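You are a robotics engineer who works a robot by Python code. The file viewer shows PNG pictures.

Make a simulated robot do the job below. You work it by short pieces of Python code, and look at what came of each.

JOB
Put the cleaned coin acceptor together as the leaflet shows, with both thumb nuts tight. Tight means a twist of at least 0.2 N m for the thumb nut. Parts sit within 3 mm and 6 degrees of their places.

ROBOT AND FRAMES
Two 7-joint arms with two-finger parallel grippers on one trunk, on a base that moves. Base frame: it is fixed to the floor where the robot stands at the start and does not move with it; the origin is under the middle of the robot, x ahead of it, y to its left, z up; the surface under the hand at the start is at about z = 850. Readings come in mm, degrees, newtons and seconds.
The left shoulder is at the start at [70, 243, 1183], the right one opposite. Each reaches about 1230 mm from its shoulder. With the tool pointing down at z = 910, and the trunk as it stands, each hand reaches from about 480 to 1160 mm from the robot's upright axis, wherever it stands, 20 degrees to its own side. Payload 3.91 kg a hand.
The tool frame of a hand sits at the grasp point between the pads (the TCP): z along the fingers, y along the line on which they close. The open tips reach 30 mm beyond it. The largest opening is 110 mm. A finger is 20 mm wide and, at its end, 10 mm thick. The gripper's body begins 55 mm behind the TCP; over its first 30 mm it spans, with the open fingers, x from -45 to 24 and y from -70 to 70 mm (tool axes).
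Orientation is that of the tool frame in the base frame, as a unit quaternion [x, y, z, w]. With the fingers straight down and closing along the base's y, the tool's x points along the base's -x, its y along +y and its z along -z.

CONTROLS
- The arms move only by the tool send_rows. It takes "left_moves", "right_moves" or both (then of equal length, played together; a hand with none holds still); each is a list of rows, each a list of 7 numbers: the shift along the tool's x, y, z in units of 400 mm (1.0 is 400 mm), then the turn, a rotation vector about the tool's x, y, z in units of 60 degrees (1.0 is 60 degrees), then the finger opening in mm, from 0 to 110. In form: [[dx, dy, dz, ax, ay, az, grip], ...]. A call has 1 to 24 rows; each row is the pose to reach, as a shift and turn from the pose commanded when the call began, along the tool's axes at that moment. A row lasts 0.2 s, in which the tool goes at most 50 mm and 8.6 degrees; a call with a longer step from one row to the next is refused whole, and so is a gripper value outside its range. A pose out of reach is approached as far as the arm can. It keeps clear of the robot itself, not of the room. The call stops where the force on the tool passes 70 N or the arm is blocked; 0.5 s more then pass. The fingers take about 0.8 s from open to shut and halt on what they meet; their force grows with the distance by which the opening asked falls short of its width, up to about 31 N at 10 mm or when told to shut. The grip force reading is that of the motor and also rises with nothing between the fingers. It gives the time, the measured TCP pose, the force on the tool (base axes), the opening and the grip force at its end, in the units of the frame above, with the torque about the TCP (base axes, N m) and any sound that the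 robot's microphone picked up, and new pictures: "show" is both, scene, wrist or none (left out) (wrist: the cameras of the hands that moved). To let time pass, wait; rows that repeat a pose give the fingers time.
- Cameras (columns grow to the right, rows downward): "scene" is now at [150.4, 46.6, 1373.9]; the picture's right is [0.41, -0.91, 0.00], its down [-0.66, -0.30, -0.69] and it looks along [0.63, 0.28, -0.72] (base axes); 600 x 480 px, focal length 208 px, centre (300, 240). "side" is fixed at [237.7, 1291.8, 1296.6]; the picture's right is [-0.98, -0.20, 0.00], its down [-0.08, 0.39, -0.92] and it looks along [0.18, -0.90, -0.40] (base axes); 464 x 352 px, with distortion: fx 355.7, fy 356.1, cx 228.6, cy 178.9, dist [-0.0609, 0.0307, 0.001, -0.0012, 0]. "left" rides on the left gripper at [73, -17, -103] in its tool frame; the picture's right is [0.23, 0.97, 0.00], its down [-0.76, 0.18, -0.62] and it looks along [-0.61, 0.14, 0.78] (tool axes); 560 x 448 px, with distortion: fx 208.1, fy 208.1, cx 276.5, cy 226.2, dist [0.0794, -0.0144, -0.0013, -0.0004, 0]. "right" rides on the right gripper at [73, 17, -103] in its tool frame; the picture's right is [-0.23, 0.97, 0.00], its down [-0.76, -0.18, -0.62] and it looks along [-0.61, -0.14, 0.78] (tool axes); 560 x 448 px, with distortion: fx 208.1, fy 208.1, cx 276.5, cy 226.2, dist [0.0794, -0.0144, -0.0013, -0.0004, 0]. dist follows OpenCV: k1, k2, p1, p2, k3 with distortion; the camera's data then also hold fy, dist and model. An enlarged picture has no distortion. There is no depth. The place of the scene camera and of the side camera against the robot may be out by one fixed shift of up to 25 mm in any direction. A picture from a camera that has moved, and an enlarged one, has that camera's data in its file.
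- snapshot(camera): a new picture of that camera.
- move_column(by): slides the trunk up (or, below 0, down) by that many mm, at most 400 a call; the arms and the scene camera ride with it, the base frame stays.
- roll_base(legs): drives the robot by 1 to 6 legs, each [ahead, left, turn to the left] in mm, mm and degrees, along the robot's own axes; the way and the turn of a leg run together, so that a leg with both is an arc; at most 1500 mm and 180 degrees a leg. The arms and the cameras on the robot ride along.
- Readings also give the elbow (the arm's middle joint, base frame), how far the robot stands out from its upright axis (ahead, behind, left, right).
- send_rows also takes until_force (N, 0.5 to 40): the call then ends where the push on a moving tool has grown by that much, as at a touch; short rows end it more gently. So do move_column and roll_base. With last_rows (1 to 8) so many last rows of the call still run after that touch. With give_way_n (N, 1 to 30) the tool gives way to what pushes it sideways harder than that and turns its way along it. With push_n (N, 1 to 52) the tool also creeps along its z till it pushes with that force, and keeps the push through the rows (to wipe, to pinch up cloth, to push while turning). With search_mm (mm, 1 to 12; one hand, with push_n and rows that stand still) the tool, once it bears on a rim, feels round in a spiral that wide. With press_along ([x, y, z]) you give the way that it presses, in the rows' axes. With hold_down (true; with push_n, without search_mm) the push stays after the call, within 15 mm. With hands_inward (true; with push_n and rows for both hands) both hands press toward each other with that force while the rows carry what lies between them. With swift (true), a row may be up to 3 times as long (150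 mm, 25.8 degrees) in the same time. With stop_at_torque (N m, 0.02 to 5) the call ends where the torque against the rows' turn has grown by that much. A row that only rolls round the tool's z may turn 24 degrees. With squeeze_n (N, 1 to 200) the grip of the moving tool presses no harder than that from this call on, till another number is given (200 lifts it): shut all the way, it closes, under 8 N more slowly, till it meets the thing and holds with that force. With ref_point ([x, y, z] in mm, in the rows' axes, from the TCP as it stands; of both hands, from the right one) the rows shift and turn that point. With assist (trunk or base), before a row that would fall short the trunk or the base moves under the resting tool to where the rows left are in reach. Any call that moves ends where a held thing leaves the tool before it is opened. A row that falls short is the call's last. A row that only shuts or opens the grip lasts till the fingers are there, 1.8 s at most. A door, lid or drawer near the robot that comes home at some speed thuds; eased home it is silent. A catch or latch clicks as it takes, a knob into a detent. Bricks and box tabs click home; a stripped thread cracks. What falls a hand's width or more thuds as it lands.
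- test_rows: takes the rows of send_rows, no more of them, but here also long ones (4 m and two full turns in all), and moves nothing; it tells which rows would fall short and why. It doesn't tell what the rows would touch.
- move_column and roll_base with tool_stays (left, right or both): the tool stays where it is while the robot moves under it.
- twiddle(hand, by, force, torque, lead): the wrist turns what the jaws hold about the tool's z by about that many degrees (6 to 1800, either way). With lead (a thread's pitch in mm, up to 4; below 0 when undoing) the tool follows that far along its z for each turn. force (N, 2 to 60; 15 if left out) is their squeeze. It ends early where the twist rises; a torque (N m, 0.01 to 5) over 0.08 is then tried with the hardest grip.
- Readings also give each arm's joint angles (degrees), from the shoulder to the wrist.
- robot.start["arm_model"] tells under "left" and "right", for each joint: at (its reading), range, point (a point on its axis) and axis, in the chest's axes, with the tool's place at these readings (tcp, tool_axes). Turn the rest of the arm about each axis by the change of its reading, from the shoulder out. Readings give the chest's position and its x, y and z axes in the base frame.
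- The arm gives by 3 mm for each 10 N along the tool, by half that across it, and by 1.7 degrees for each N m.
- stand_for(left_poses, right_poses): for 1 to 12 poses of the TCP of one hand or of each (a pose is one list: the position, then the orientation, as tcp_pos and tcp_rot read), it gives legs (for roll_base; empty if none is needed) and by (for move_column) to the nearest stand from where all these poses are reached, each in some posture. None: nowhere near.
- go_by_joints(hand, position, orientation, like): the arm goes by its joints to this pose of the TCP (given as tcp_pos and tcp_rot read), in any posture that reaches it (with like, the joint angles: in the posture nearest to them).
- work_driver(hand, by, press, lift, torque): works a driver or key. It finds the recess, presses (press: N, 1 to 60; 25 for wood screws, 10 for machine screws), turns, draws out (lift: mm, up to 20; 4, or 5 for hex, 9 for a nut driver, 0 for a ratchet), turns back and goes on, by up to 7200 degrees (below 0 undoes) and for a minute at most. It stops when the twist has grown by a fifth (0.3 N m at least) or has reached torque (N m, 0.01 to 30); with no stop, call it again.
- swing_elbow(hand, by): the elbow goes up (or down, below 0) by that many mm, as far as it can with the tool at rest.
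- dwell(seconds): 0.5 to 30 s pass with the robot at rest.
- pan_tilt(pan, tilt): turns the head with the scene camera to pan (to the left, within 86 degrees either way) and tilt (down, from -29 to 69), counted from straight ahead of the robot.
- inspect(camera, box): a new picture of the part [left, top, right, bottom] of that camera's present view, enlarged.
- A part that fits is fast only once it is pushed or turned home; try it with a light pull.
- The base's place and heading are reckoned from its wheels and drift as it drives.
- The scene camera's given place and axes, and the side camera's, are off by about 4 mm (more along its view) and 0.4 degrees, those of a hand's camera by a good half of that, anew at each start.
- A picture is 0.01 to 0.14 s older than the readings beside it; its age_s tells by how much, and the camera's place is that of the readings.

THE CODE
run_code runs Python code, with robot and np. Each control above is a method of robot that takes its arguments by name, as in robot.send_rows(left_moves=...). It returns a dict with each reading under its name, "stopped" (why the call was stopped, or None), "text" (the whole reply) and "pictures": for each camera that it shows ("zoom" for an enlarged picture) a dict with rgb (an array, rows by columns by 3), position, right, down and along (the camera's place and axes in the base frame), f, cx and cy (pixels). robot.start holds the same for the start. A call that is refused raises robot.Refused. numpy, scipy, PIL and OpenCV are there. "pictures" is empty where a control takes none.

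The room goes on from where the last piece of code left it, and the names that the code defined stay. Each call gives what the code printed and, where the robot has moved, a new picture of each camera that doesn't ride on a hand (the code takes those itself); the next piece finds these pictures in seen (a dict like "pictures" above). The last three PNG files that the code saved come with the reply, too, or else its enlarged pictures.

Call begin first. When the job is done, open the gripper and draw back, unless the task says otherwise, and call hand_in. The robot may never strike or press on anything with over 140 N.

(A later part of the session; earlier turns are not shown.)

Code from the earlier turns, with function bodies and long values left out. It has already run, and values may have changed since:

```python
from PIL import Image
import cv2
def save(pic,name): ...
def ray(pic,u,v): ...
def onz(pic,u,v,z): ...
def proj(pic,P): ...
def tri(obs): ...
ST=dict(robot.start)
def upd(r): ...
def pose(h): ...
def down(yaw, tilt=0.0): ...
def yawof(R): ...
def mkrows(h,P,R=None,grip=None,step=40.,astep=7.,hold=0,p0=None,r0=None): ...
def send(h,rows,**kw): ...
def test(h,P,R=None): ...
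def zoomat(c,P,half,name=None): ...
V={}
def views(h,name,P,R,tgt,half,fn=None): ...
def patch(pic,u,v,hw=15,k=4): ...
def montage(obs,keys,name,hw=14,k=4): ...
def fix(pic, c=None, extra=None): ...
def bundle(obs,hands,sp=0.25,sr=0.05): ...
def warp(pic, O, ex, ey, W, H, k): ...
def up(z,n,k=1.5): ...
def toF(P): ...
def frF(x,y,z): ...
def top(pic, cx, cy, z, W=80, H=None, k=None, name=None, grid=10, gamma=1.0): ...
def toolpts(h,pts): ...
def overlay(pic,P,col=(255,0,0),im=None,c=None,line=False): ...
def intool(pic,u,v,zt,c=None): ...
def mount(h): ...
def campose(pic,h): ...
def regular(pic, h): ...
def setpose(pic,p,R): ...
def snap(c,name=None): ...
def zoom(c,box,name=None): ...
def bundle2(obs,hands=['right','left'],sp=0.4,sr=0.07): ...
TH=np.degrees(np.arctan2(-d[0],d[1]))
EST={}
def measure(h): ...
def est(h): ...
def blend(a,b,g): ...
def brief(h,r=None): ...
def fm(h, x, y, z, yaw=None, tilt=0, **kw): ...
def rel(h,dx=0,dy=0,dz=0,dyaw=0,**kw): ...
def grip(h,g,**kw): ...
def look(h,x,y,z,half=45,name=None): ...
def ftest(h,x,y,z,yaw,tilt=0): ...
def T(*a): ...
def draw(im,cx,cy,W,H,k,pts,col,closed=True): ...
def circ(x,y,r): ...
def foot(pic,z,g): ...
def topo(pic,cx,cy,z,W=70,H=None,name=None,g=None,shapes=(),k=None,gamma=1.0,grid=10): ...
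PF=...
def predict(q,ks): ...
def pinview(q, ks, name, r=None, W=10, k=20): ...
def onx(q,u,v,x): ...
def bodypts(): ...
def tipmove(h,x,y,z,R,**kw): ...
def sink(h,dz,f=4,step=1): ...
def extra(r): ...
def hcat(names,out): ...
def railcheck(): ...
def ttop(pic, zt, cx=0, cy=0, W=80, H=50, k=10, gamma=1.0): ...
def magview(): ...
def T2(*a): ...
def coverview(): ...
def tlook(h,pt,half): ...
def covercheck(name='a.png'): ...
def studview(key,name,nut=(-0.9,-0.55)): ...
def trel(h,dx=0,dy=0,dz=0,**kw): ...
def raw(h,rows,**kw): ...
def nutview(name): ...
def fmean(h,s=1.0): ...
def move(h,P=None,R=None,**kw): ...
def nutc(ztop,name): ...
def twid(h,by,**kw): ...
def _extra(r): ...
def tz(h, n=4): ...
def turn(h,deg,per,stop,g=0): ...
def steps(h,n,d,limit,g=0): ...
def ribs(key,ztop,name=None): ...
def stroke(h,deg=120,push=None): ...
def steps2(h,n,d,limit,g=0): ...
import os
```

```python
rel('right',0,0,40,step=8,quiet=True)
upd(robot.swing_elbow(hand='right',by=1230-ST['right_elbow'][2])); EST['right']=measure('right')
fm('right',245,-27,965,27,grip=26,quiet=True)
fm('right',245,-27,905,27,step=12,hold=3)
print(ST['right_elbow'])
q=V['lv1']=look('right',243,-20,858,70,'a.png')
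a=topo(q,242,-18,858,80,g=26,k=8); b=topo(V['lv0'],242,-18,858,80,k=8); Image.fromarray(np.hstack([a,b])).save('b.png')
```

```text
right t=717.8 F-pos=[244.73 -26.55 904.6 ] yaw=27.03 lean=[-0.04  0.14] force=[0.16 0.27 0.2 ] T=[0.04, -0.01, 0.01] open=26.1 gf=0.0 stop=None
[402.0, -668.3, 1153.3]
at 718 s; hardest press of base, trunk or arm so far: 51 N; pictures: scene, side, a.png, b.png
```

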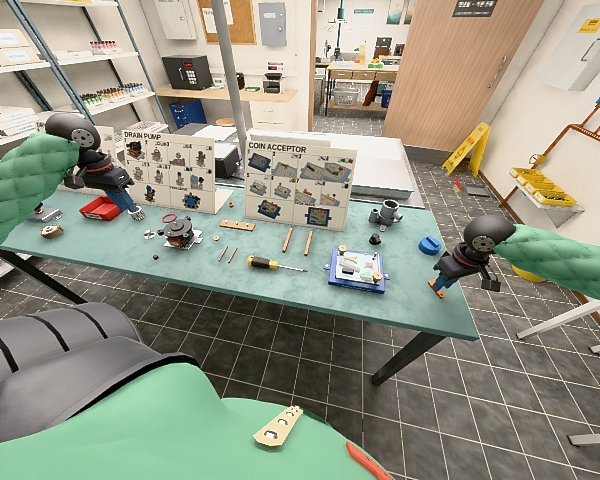

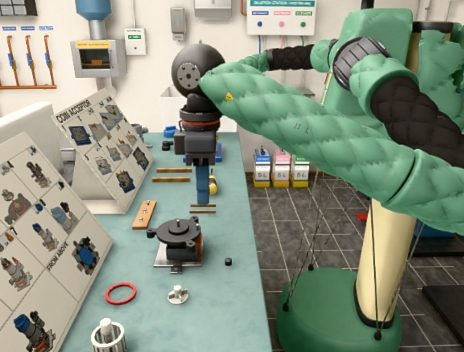

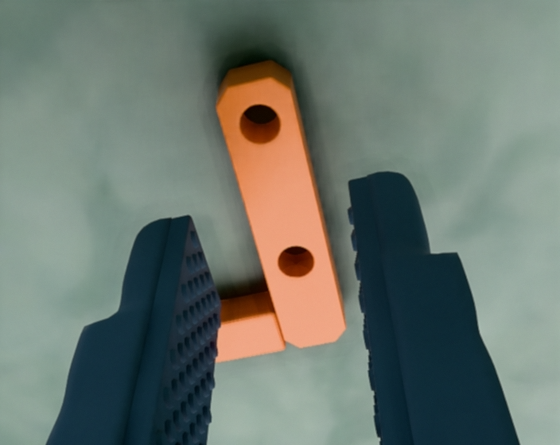

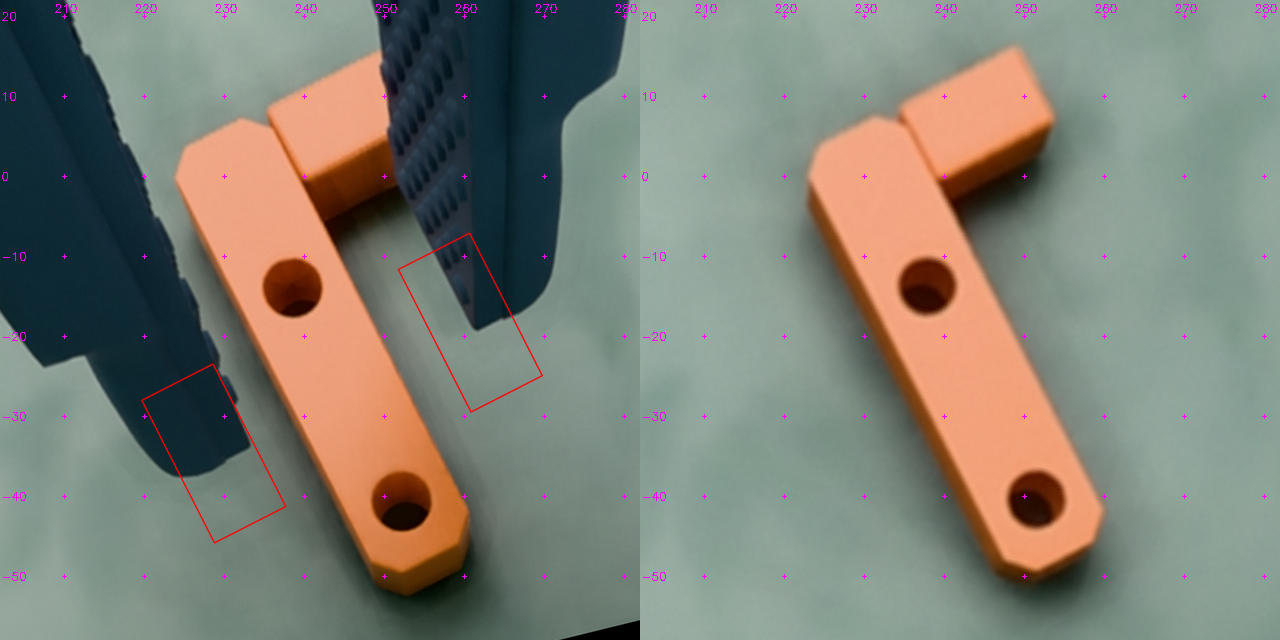

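```python
fm('right',244.4,-25.5,893,27,grip=24,step=8,quiet=True)
fm('right',244.4,-25.5,881.7,27,step=3,hold=2,until_force=4)
grip('right',0,squeeze_n=200)
rel('right',0,0,10,step=4); upd(robot.dwell(seconds=2))
q=V['lv2']=tlook('right',[0,0,23],65); Image.fromarray(ttop(q,23.7,-5,-5,70,44,k=12)).save('a.png')
fm('right',235,-20,975,27,step=15,quiet=True)
fm('right',35,42,975,90,step=20,hold=2,quiet=True)
fm('right',35,42,960,90,step=6,hold=3)
q=V['lv3']=look('right',40,42,905,55,'b.png')
PF['K']=(22.1,42.1,899)
pinview(q,['P','K'],'c.png',r=2)
```

```text
right t=720.2 F-pos=[244.3  -25.   881.73] yaw=27.07 lean=[0.04 0.05] force=[-0.25  0.26  0.2 ] T=[0.01, -0.01, -0.04] open=24.3 gf=0.0 stop=None
right t=721.0 F-pos=[244.3  -25.   881.73] yaw=27.07 lean=[0.04 0.05] force=[ 0.52 -0.42  0.2 ] T=[-0.02, -0.02, 0.01] open=13.3 gf=31.4 stop=None
right t=721.9 F-pos=[244.63 -25.16 891.47] yaw=27.06 lean=[0.05 0.05] force=[ 0.32 -0.38 -0.3 ] T=[0.05, 0.03, -0.02] open=13.3 gf=30.9 stop=None
right t=729.7 F-pos=[ 34.88  42.09 960.22] yaw=89.95 lean=[-0.06  0.04] force=[ 0.06 -0.63  0.2 ] T=[0.05, 0.0, -0.02] open=13.3 gf=31.0 stop=None
at 730 s; hardest press of base, trunk or arm so far: 51 N; pictures: scene, side, a.png, b.png, c.png
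```

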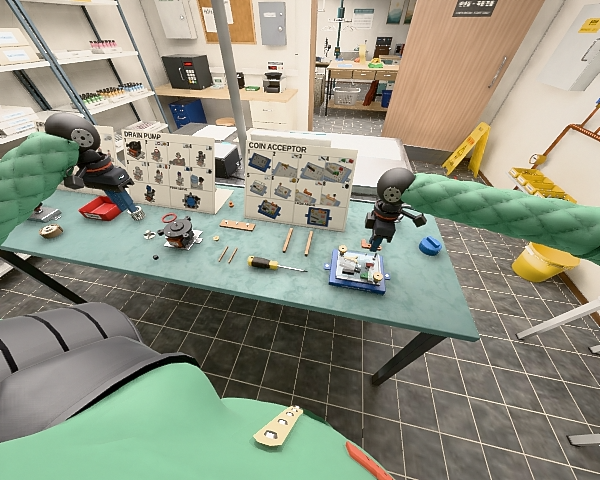

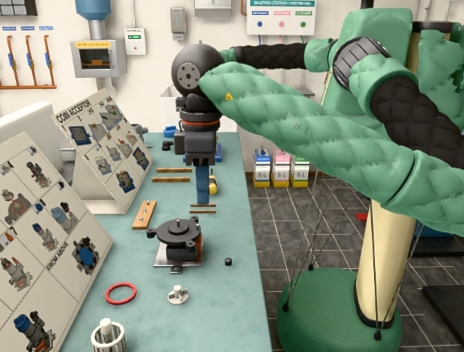

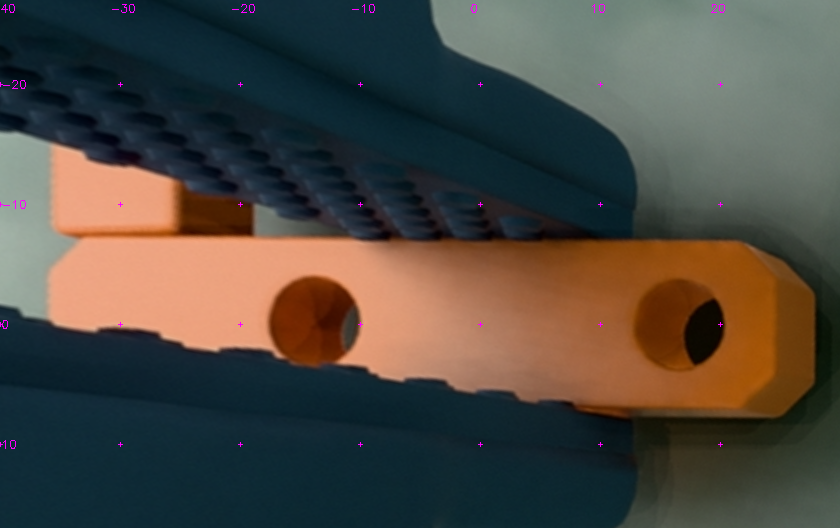

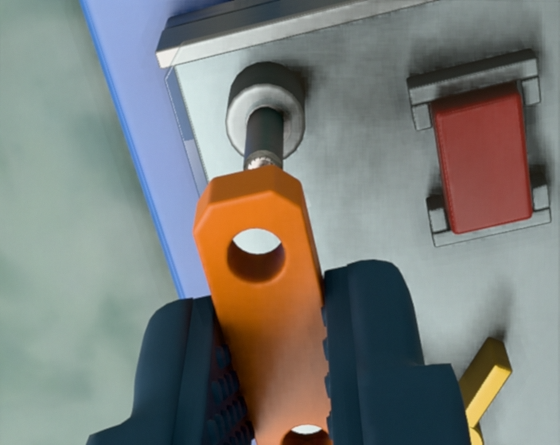

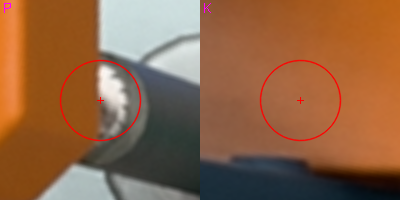

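```python
rel('right',-0.15,0.1,-17,step=5,hold=3)
def sinkfollow(h,zgoal,f=4,tries=5):
    # lower; where it stops above the goal, ease toward the sideways force and go on
    for i in range(tries):
        z=toF(est(h)[0])[2]
        r=sink(h,min(16,z-zgoal+2.5),f=f,step=0.7); z=toF(est(h)[0])[2]
        F,_=fmean(h,0.8); print('   F',F)
        if z<zgoal+1.2 and r['stopped']: return True
        if r['stopped']:
            L=np.linalg.norm(F[:2])
            if L<0.8: return False
            d=F[:2]/L*min(0.6,0.25+L*0.12); rel(h,d[0],d[1],0,hold=2,quiet=True)
    return False
print(sinkfollow('right',923.2))
q=look('right',40,42,900,55,'a.png')
```

```text
right t=731.2 F-pos=[ 35.15  42.1  943.37] yaw=89.93 lean=[-0.1   0.07] force=[-0.04 -0.2  -0.7 ] T=[-0.03, 0.02, -0.02] open=13.3 gf=30.8 stop=None
  !! ['stopped in row 5 (right hand): the force on the tool changed by as much as was asked']
right t=733.2 F-pos=[ 36.11  42.5  940.4 ] yaw=89.81 lean=[-0.11  0.06] force=[-0.38 -0.32 -0.3 ] T=[-0.02, 0.0, 0.0] open=13.3 gf=31.1 stop=None
   F [0.41 0.01 0.2 ]
False
at 734 s; hardest press of base, trunk or arm so far: 51 N; pictures: scene, side, a.png
```

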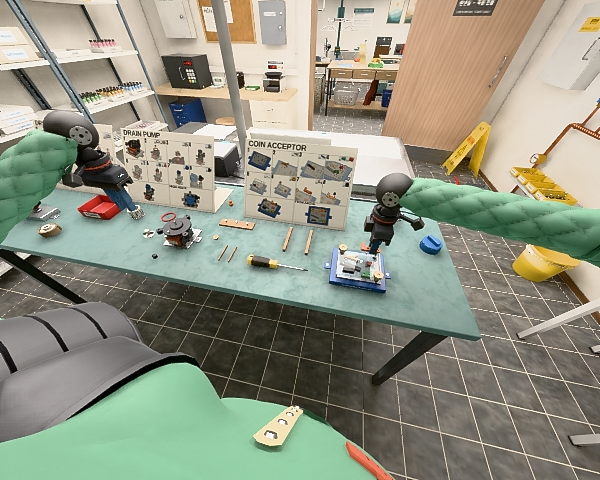

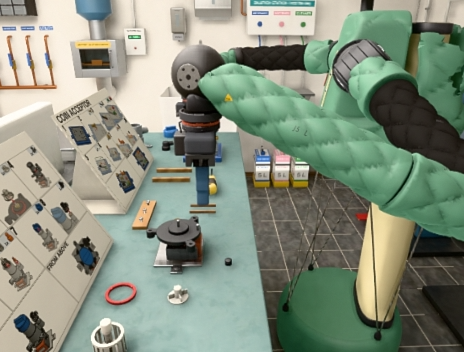

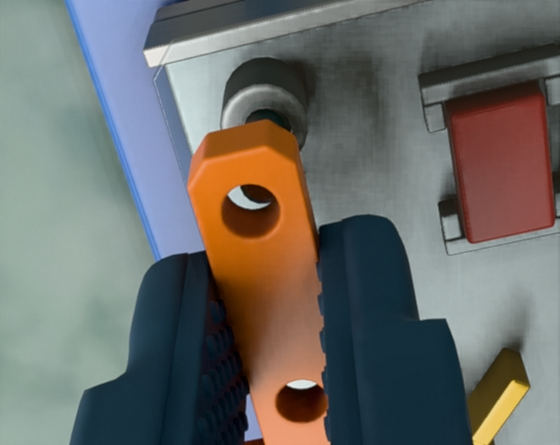

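```python
def levview(name):
    p,R=est('right'); q=tlook('right',[20,0,35],35)
    ims=[]
    for zt,r in((31.2,3.6),(p[2]-889,6.5),(p[2]-877.75,6.5)):
        im=ttop(q,zt,19,0,26,24,k=16,gamma=0.7)
        cv2.polylines(im,[np.round(((circ(17.35,0.1,r)-[19-13,-12])*16)*16).astype(np.int32)],True,(0,255,255),1,cv2.LINE_AA,4); ims.append(im)
    Image.fromarray(np.hstack(ims)).save(name); return q
q=levview('a.png'); save(q,'b.png')
```

```text
at 734 s; hardest press of base, trunk or arm so far: 51 N; pictures: a.png, b.png
```

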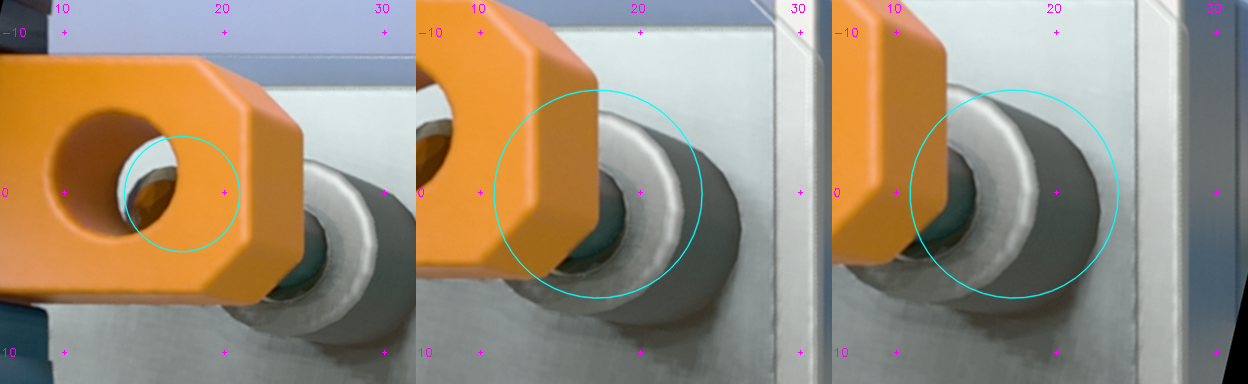

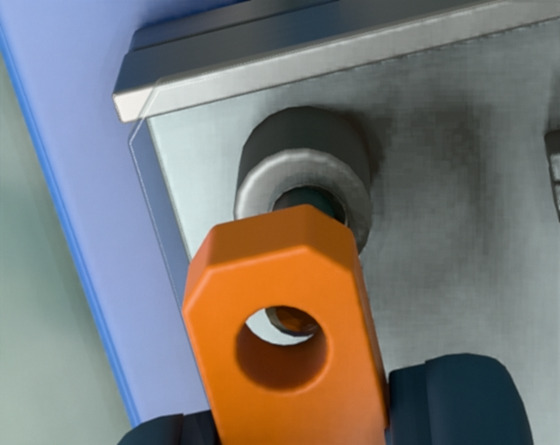

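```python
trel('right',-0.85,1.1,-0.8,hold=3)
levview('a.png')
print(sinkfollow('right',923.2))
q=look('right',40,42,900,55,'b.png')
```

```text
right t=734.9 F-pos=[ 34.79  41.69 941.09] yaw=89.82 lean=[-0.12  0.08] force=[ 0.23  0.56 -0.4 ] T=[0.02, -0.04, -0.01] open=13.3 gf=30.7 stop=None
  !! ['stopped in row 4 (right hand): the force on the tool changed by as much as was asked']
right t=736.7 F-pos=[ 33.92  41.55 940.39] yaw=89.83 lean=[ 0.05 -0.02] force=[ 0.96 -0.73  1.1 ] T=[-0.11, 0.01, 0.0] open=13.3 gf=31.2 stop=None
   F [ 1.97 -0.34  1.  ]
right t=743.5 F-pos=[ 34.64  41.24 924.33] yaw=89.86 lean=[-0.07  0.03] force=[ 0.68 -0.15 -0.2 ] T=[0.03, 0.0, 0.01] open=13.3 gf=30.9 stop=None
   F [-0.5 -0.4 -0.3]
  !! ['stopped in row 3 (right hand): the force on the tool changed by as much as was asked']
right t=745.9 F-pos=[ 35.48  40.77 924.05] yaw=89.86 lean=[-0.11  0.09] force=[-0.23  0.36  0.8 ] T=[-0.03, -0.05, 0.02] open=13.3 gf=30.6 stop=None
   F [-0.39  0.09  0.9 ]
True
at 747 s; hardest press of base, trunk or arm so far: 51 N; pictures: scene, side, a.png, b.png
```

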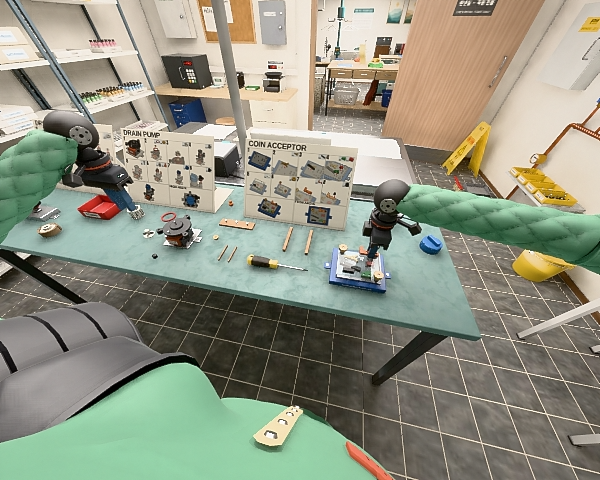

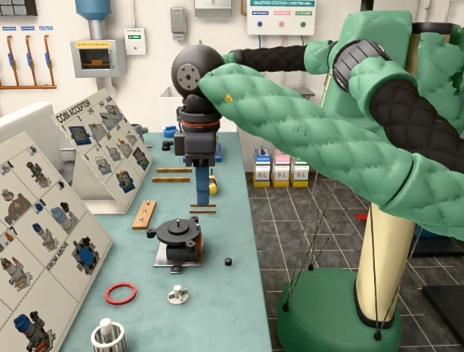

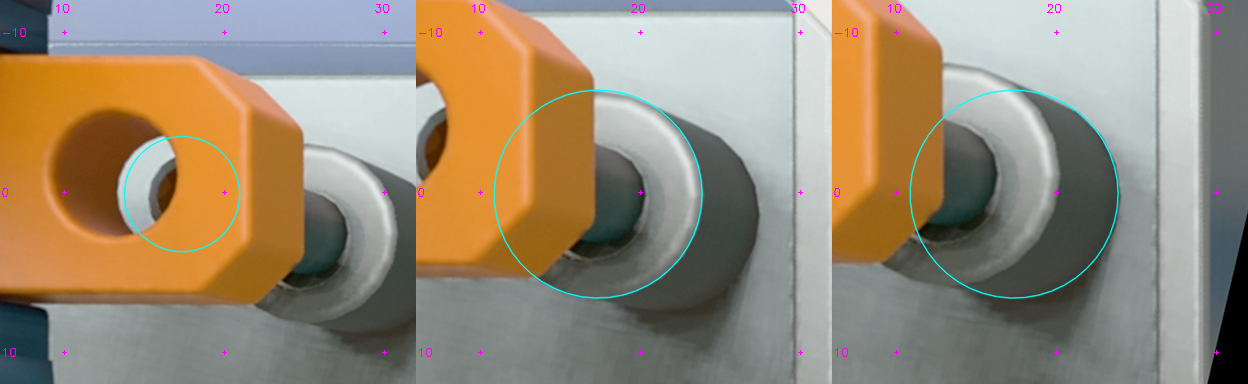

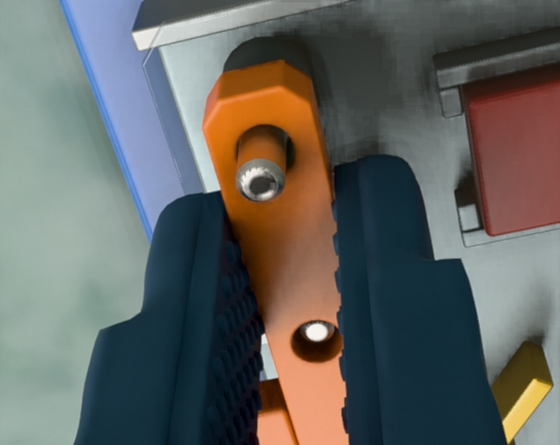

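```python
grip('right',21)
rel('right',0,0,25,step=5,quiet=True)
fm('right',120,-30,1030,20,grip=30,quiet=True)
EST['left']=measure('left')
fm('left',-690,-90,1000,0,grip=30,hold=2)
s=snap('left'); setpose(s,*est('left')); V['cp1w']=s
a=topo(s,-680,-30,930,220,grid=20,k=3); b=topo(s,-680,-30,852,220,grid=20,k=3); Image.fromarray(np.hstack([a,b])).save('a.png')
V['cp1']=look('left',-690,-85,858,30,'b.png')
zoomat('side',frF(-690,-85,858),20,'c.png')
```

```text
right t=748.1 F-pos=[ 35.48  40.77 924.05] yaw=89.86 lean=[-0.11  0.09] force=[ 0.13 -0.34  0.5 ] T=[0.02, 0.03, -0.03] open=21.3 gf=0.0 stop=None
left t=753.3 F-pos=[-689.51  -90.13 1000.51] yaw=0.03 lean=[-0.07 -0.12] force=[ 0.61 -0.03  0.1 ] T=[-0.03, 0.02, 0.04] open=29.6 gf=0.1 stop=None
at 753 s; hardest press of base, trunk or arm so far: 51 N; pictures: scene, side, a.png, b.png, c.png
```

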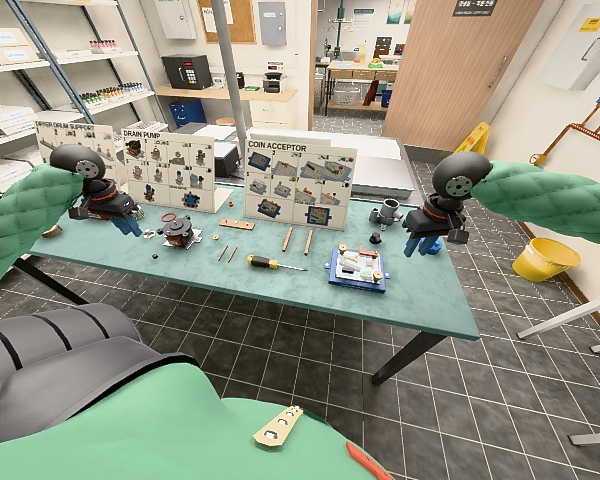

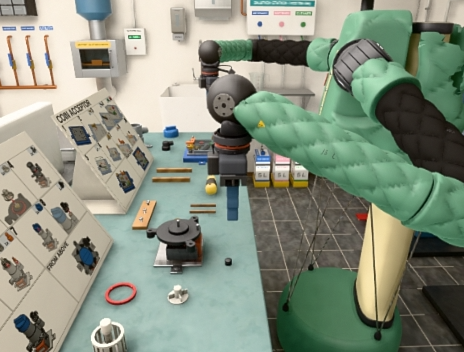

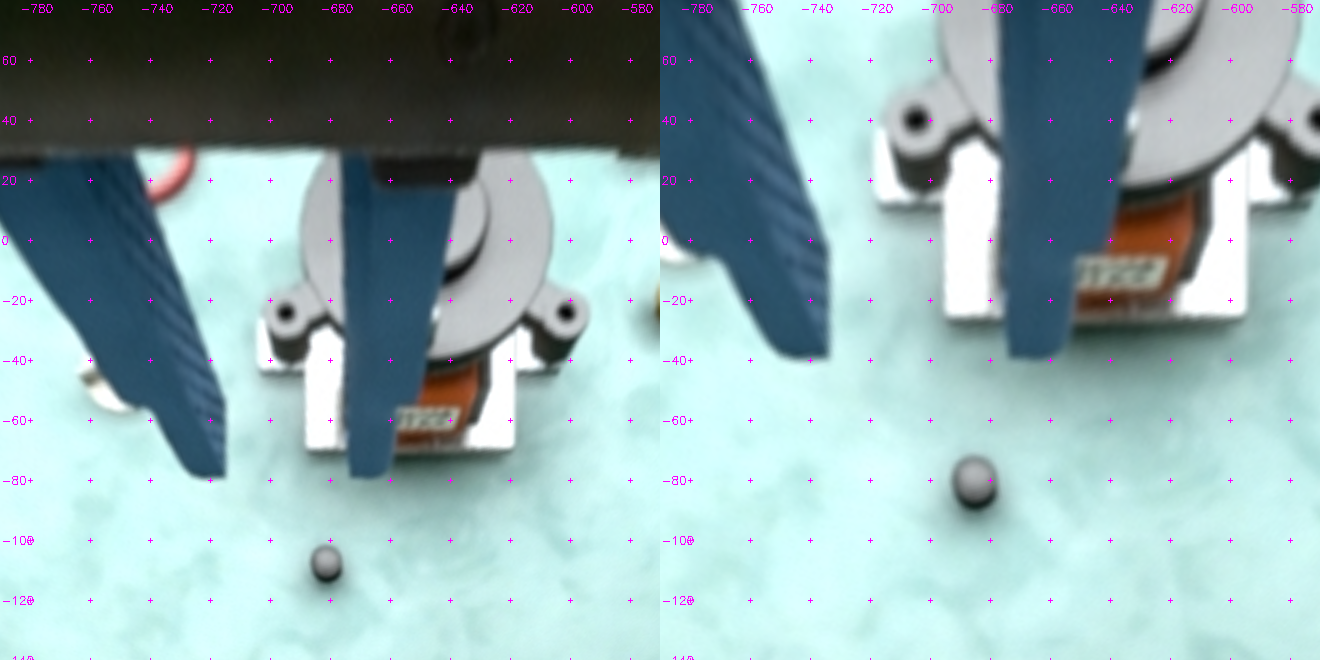

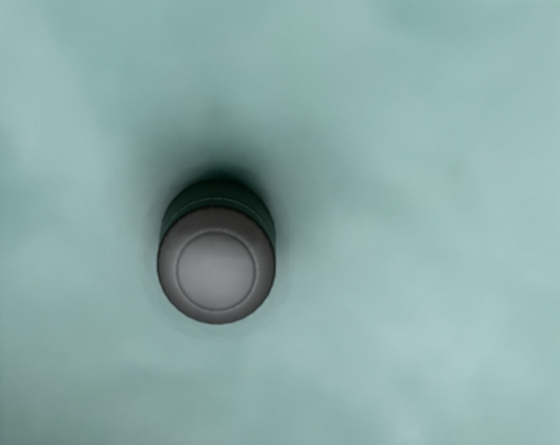

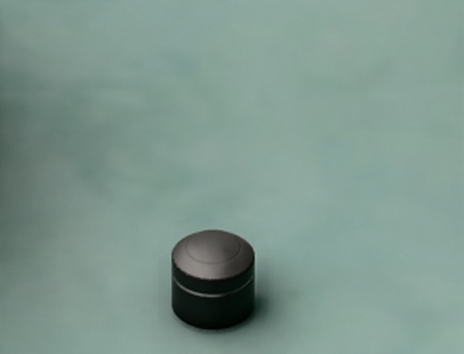

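```python
fm('left',-685.5,-83,950,0,grip=26,quiet=True)
fm('left',-685.5,-83,908,0,step=10,hold=3)
print(ST['left_elbow'])
V['cp2']=look('left',-685.5,-83,858,45,'a.png')
Image.fromarray(np.hstack([topo(V['cp2'],-685.5,-83,861,40,g=26,k=14,gamma=.7),topo(V['cp1'],-685.5,-83,861,40,k=14,gamma=.7)])).save('b.png')
```

```text
left t=755.8 F-pos=[-684.91  -82.88  907.86] yaw=0.03 lean=[-0.04  0.09] force=[0.06 0.7  0.3 ] T=[-0.01, 0.0, 0.01] open=25.8 gf=0.0 stop=None
[-135.6, 699.8, 995.8]
at 756 s; hardest press of base, trunk or arm so far: 51 N; pictures: scene, side, a.png, b.png
```

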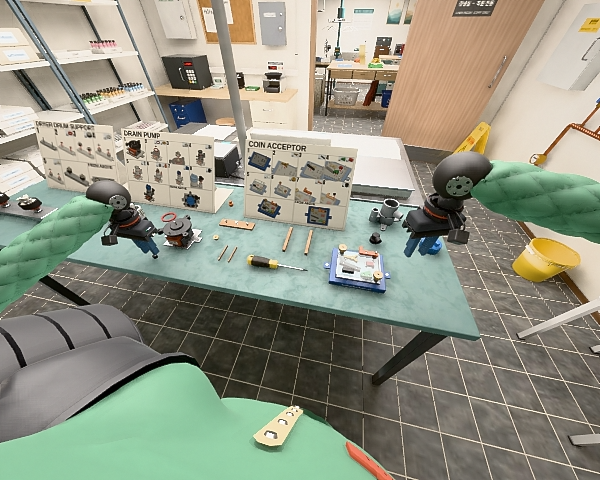

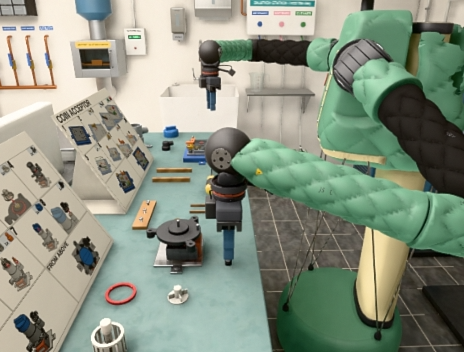

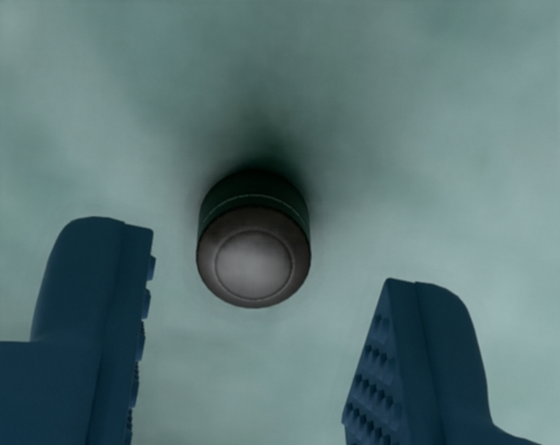

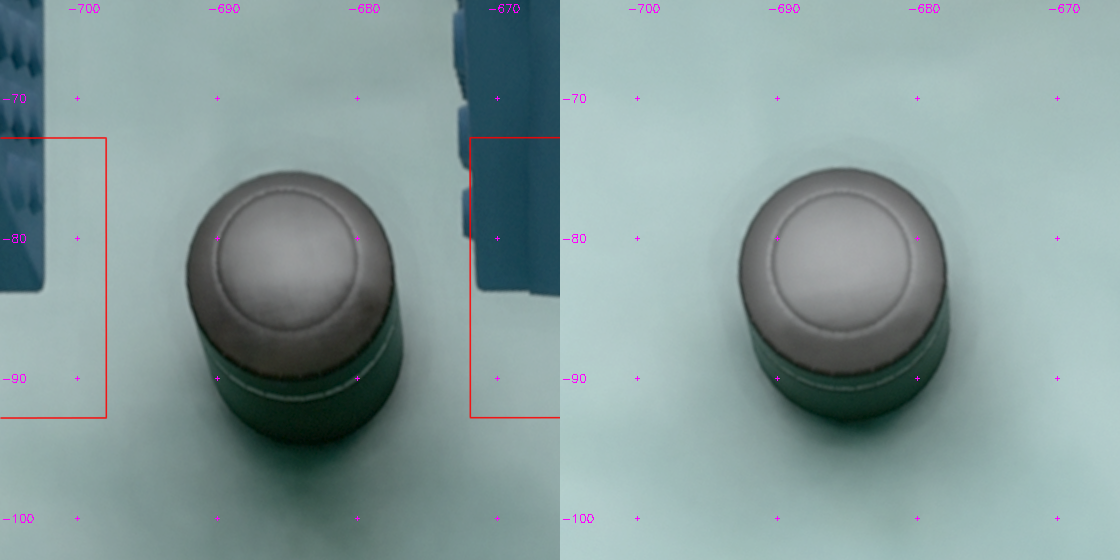

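```python
fm('left',-684.7,-82.5,896,0,step=8,quiet=True)
fm('left',-684.7,-82.5,881.7,0,step=3,hold=2,until_force=4)
grip('left',0,squeeze_n=200)
rel('left',0,0,8,step=4)
qa=tlook('left',[0,0,22],40); upd(robot.dwell(seconds=5)); brief('left'); qb=tlook('left',[0,0,22],40)
Image.fromarray(np.hstack([ttop(qa,20.7,W=36,H=30,k=15,gamma=.7),ttop(qb,20.7,W=36,H=30,k=15,gamma=.7)])).save('a.png')
```

```text
left t=758.2 F-pos=[-685.    -81.93  881.73] yaw=0.06 lean=[-0.05  0.08] force=[ 0.91  0.41 -1.1 ] T=[0.01, 0.01, 0.02] open=25.8 gf=0.1 stop=None
left t=759.2 F-pos=[-685.    -81.93  881.73] yaw=0.06 lean=[-0.05  0.08] force=[ 0.54 -0.33  0.3 ] T=[0.01, 0.01, -0.04] open=13.8 gf=31.2 stop=None
left t=760.3 F-pos=[-684.95  -81.49  889.72] yaw=0.08 lean=[-0.07  0.1 ] force=[ 0.45  0.62 -0.7 ] T=[-0.01, 0.0, 0.01] open=13.8 gf=31.1 stop=None
left t=765.3 F-pos=[-684.95  -81.49  889.72] yaw=0.08 lean=[-0.07  0.1 ] force=[-0.2   0.46  0.1 ] T=[0.01, -0.01, 0.03] open=13.8 gf=31.1 stop=None
at 765 s; hardest press of base, trunk or arm so far: 51 N; pictures: scene, side, a.png
```

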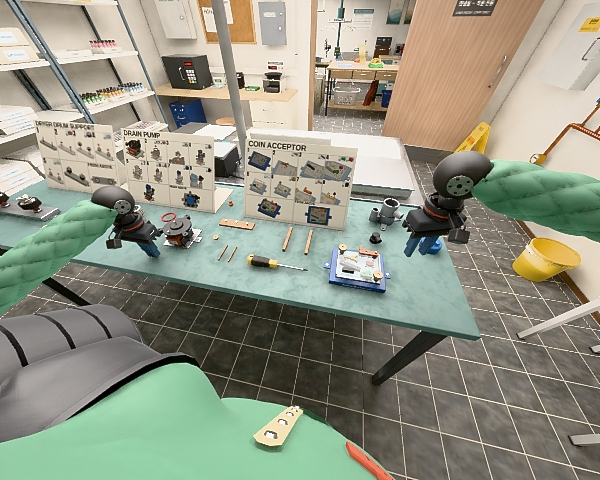

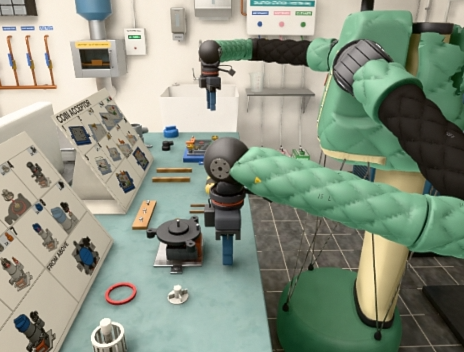

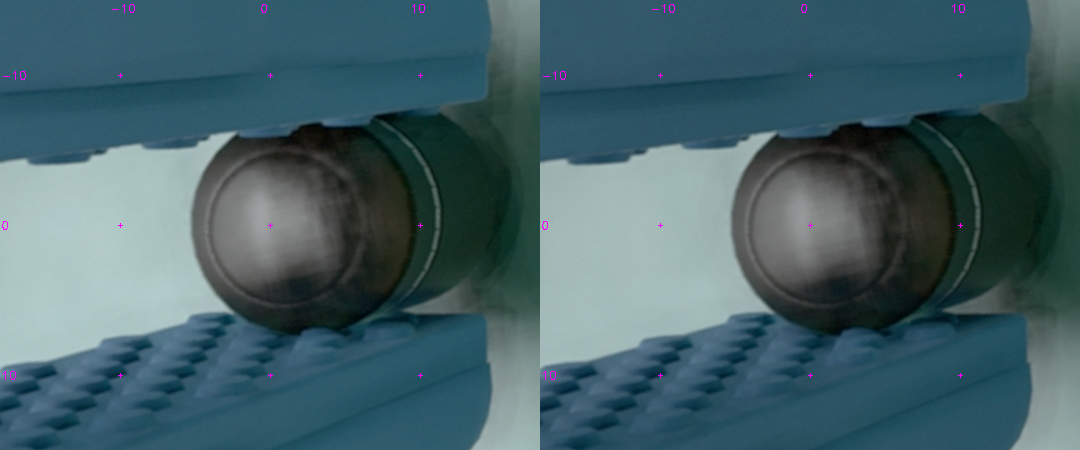

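```python
fm('left',-680,-88,915,0,step=10,quiet=True)
r=fm('left',-420,-80,915,0,step=20)
if not r['stopped']:
    r=fm('left',-390,50,915,0,step=20); print(ST['left_elbow'])
if not r['stopped']:
    fm('left',-390,50,890,0,step=6,hold=2,quiet=True)
    sink('left',11,f=3,step=1)
q=tlook('left',[0,0,22],40); Image.fromarray(ttop(q,20.7,W=36,H=30,k=15,gamma=.7)).save('a.png')
```

```text
left t=769.7 F-pos=[-418.3   -80.48  917.92] yaw=-0.11 lean=[ 0.03 -0.15] force=[-0.09  0.94 -0.2 ] T=[0.03, 0.02, -0.04] open=13.8 gf=30.7 stop=None
left t=771.7 F-pos=[-389.84   50.29  914.54] yaw=-0.07 lean=[-0.04  0.03] force=[-0.13 -0.59  0.2 ] T=[0.0, 0.0, -0.03] open=13.8 gf=30.5 stop=None
[235.1, 744.8, 1322.2]
  !! ['stopped in row 11 (left hand): the force on the tool changed by as much as was asked']
left t=776.2 F-pos=[-389.77   50.32  881.  ] yaw=-0.21 lean=[-0.09  0.04] force=[ 0.31  0.03 -0.3 ] T=[0.0, -0.01, 0.01] open=13.8 gf=30.9 stop=None
at 776 s; hardest press of base, trunk or arm so far: 51 N; pictures: scene, side, a.png
```

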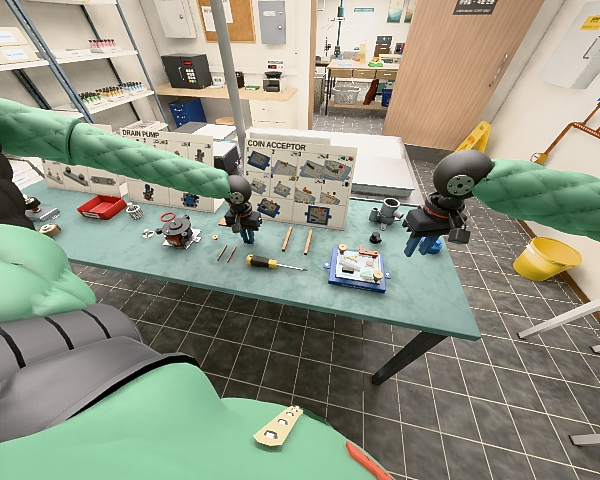

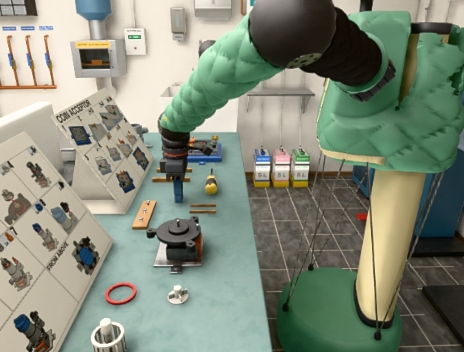

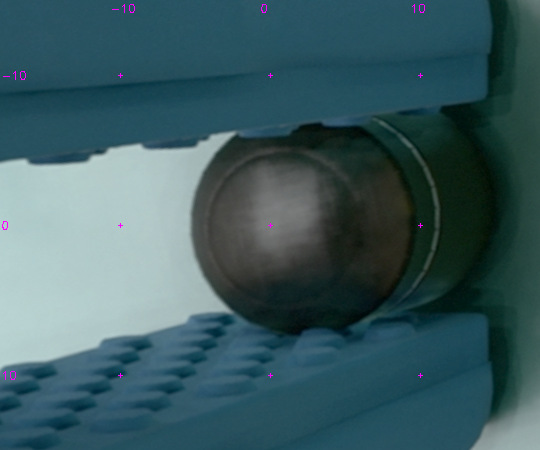

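```python
grip('left',28)
rel('left',0,0,40,step=8,quiet=True)
fm('left',-420,0,1040,0,quiet=True)
fm('left',-700,-30,1100,0); print(ST['left_elbow'])
fm('right',-200,30,1000,60,grip=26,quiet=True)
fm('right',-390,48,960,60,quiet=True)
fm('right',-390,48,908,60,step=12,hold=3); print(ST['right_elbow'],ST['right_joint angles'])
V['cp3']=look('right',-390,48,858,45,'a.png')
topo(V['cp3'],-390,48,861,40,g=26,k=16,gamma=.7,name='b.png')
```

```text
left t=777.0 F-pos=[-389.77   50.32  881.  ] yaw=-0.21 lean=[-0.09  0.04] force=[-0.64  0.35  0.2 ] T=[-0.04, 0.02, -0.01] open=28.1 gf=0.0 stop=None
left t=782.1 F-pos=[-700.26  -30.45 1100.64] yaw=0.06 lean=[ 0.02 -0.  ] force=[ 0.1  -0.02  0.6 ] T=[-0.03, -0.03, 0.03] open=28.1 gf=0.1 stop=None
[-44.9, 755.6, 1078.0]
right t=787.7 F-pos=[-390.     47.79  908.35] yaw=60.02 lean=[-0.02  0.01] force=[-0.38 -0.32  0.4 ] T=[0.02, -0.01, 0.03] open=26.3 gf=0.0 stop=None
[585.6, -86.4, 1143.8] [84.0, -13.0, -94.5, 85.3, 84.0, -86.0, 25.9]
at 788 s; hardest press of base, trunk or arm so far: 51 N; pictures: scene, side, a.png, b.png
```

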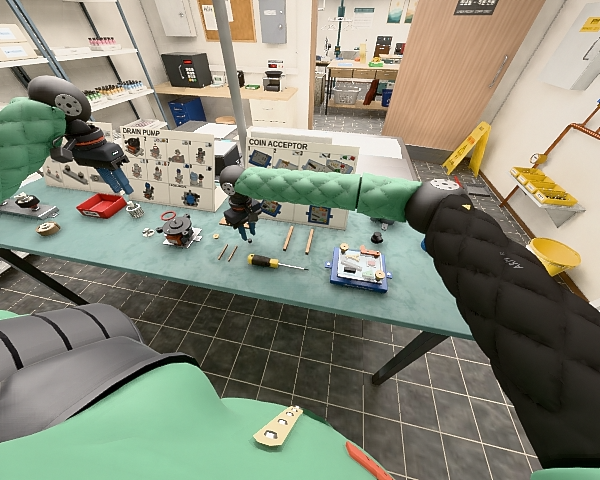

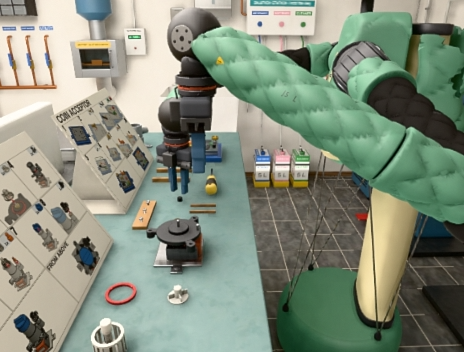

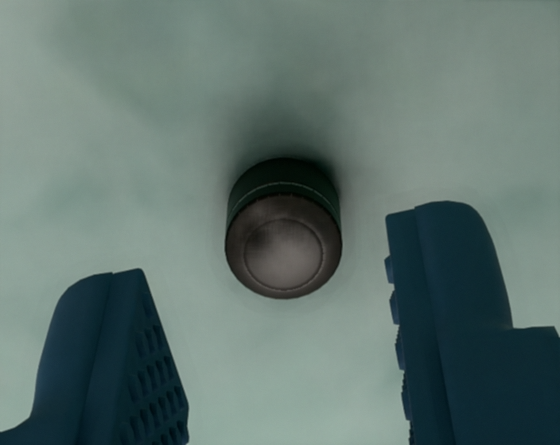

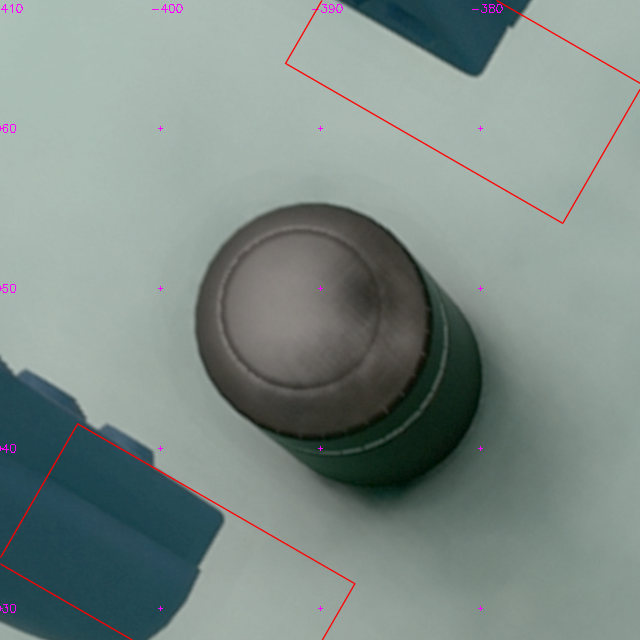

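```python
fm('right',-390.4,47.9,896,60,step=8,quiet=True)
fm('right',-390.4,47.9,881.7,60,step=3,hold=2,until_force=4)
q0=tlook('right',[0,0,22],40)
grip('right',0,squeeze_n=200)
rel('right',0,0,8,step=4)
qa=tlook('right',[0,0,22],40)
fm('right',-390,45,965,60,step=15,quiet=True)
r=fm('right',52.1,42.1,970,60,step=20,hold=2)
fm('right',52.1,42.1,960,60,step=4,hold=3)
qb=tlook('right',[0,0,22],40)
Image.fromarray(np.hstack([ttop(x,20.7,3,0,W=30,H=24,k=14,gamma=.7) for x in(q0,qa,qb)])).save('a.png')
q=studview('P','b.png',nut=(0,0))
```

```text
right t=790.0 F-pos=[-389.9    48.46  881.73] yaw=60.02 lean=[-0.01  0.02] force=[ 0.86 -0.3  -1.  ] T=[0.03, -0.02, 0.02] open=26.3 gf=0.0 stop=None
right t=790.8 F-pos=[-389.9    48.46  881.73] yaw=60.02 lean=[-0.01  0.02] force=[ 0.29 -0.07  0.4 ] T=[-0.02, -0.02, 0.02] open=13.8 gf=30.3 stop=None
right t=791.6 F-pos=[-389.95   48.49  889.43] yaw=60.04 lean=[-0.01  0.03] force=[ 0.17 -0.14  0.3 ] T=[0.02, 0.0, -0.03] open=13.8 gf=31.0 stop=None
right t=799.1 F-pos=[ 52.41  41.44 970.5 ] yaw=59.85 lean=[ 0.   -0.07] force=[0.28 0.35 0.  ] T=[-0.04, 0.0, 0.03] open=13.8 gf=31.0 stop=None
right t=800.4 F-pos=[ 51.6   41.92 960.34] yaw=59.85 lean=[-0.02 -0.04] force=[ 0.71 -1.39  0.3 ] T=[-0.02, 0.0, -0.01] open=13.8 gf=31.1 stop=None
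at 800 s; hardest press of base, trunk or arm so far: 51 N; pictures: scene, side, a.png, b.png
```

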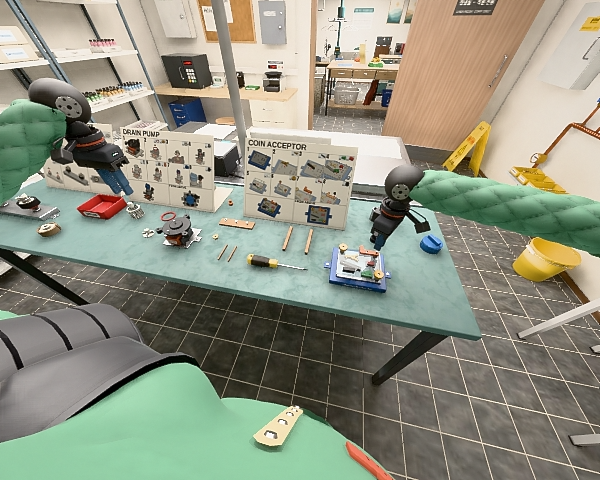

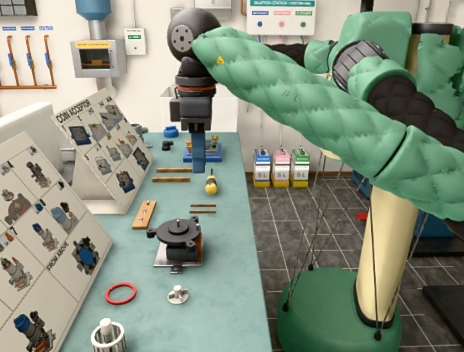

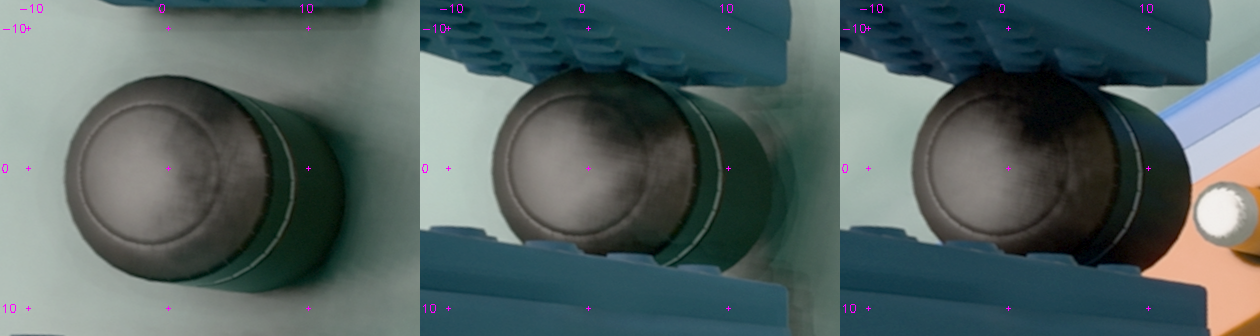

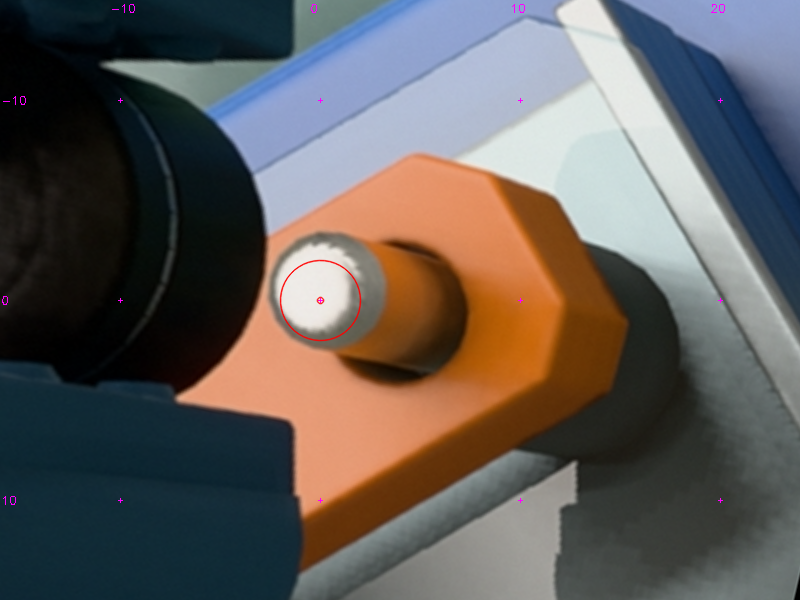

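```python
def capview(name):
    p,R=est('right'); q=tlook('right',[8,0,40],35); zt=p[2]-901.3
    im=ttop(q,zt,6,0,30,26,k=20,gamma=.8); Image.fromarray(im).save(name); return q
capview('t1.png')
trel('right',-0.1,-0.6,17,step=4,hold=3)
capview('t2.png'); hcat(['t1.png','t2.png'],'a.png'); os.remove('t1.png'); os.remove('t2.png')
```

```text
right t=802.1 F-pos=[ 52.19  42.27 943.08] yaw=59.76 lean=[-0.03 -0.08] force=[-0.34 -1.05  0.6 ] T=[-0.02, 0.0, 0.02] open=13.8 gf=30.7 stop=None
at 802 s; hardest press of base, trunk or arm so far: 51 N; pictures: scene, side, a.png
```

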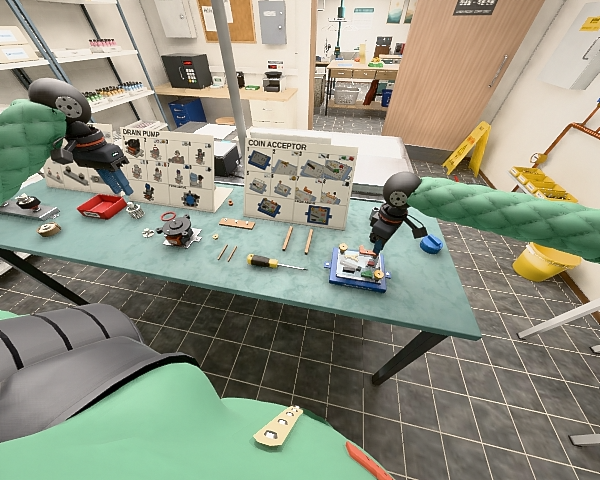

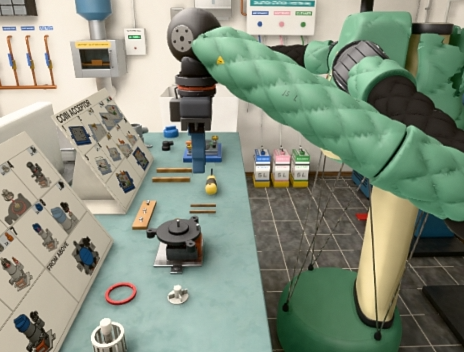

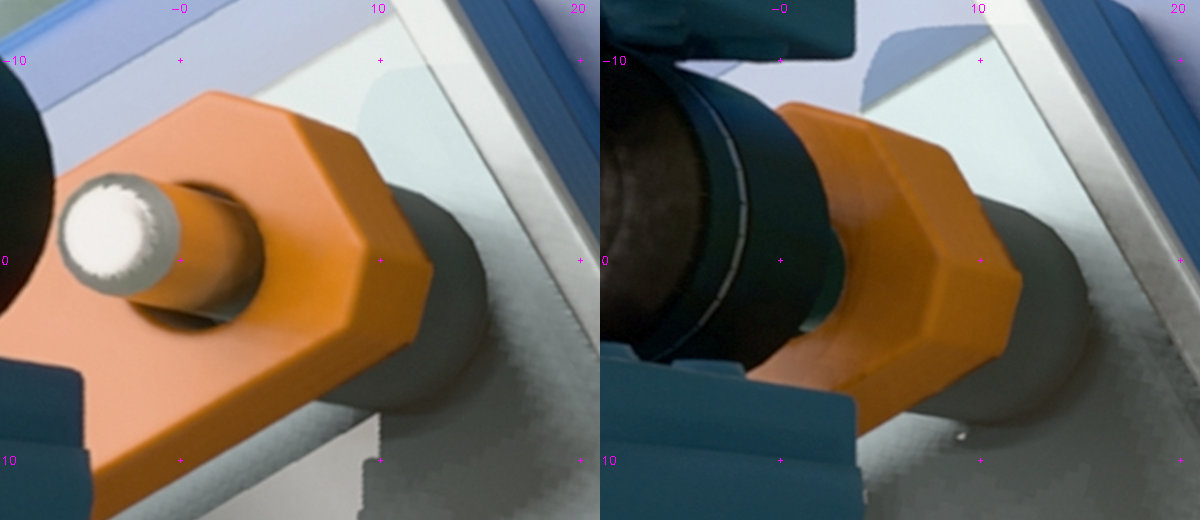

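```python
trel('right',-0.8,0,0,hold=3)
capview('t1.png')
r=sink('right',12,f=4,step=0.6); print(fmean('right'))
capview('t2.png'); hcat(['t1.png','t2.png'],'a.png'); os.remove('t1.png'); os.remove('t2.png')
```

```text
right t=803.0 F-pos=[ 52.03  42.34 942.98] yaw=59.71 lean=[-0.04 -0.07] force=[0.54 0.59 0.3 ] T=[0.02, 0.01, 0.01] open=13.8 gf=31.4 stop=None
  !! ['stopped in row 21 (right hand): the force on the tool changed by as much as was asked']
right t=808.2 F-pos=[ 51.78  42.94 933.14] yaw=59.59 lean=[-0.1 -0.1] force=[-0.04 -0.2   0.9 ] T=[-0.02, 0.0, -0.02] open=13.8 gf=31.0 stop=None
(array([-0.03,  0.31,  1.1 ]), [0.04, 0.0, 0.02])
at 809 s; hardest press of base, trunk or arm so far: 51 N; pictures: scene, side, a.png
```

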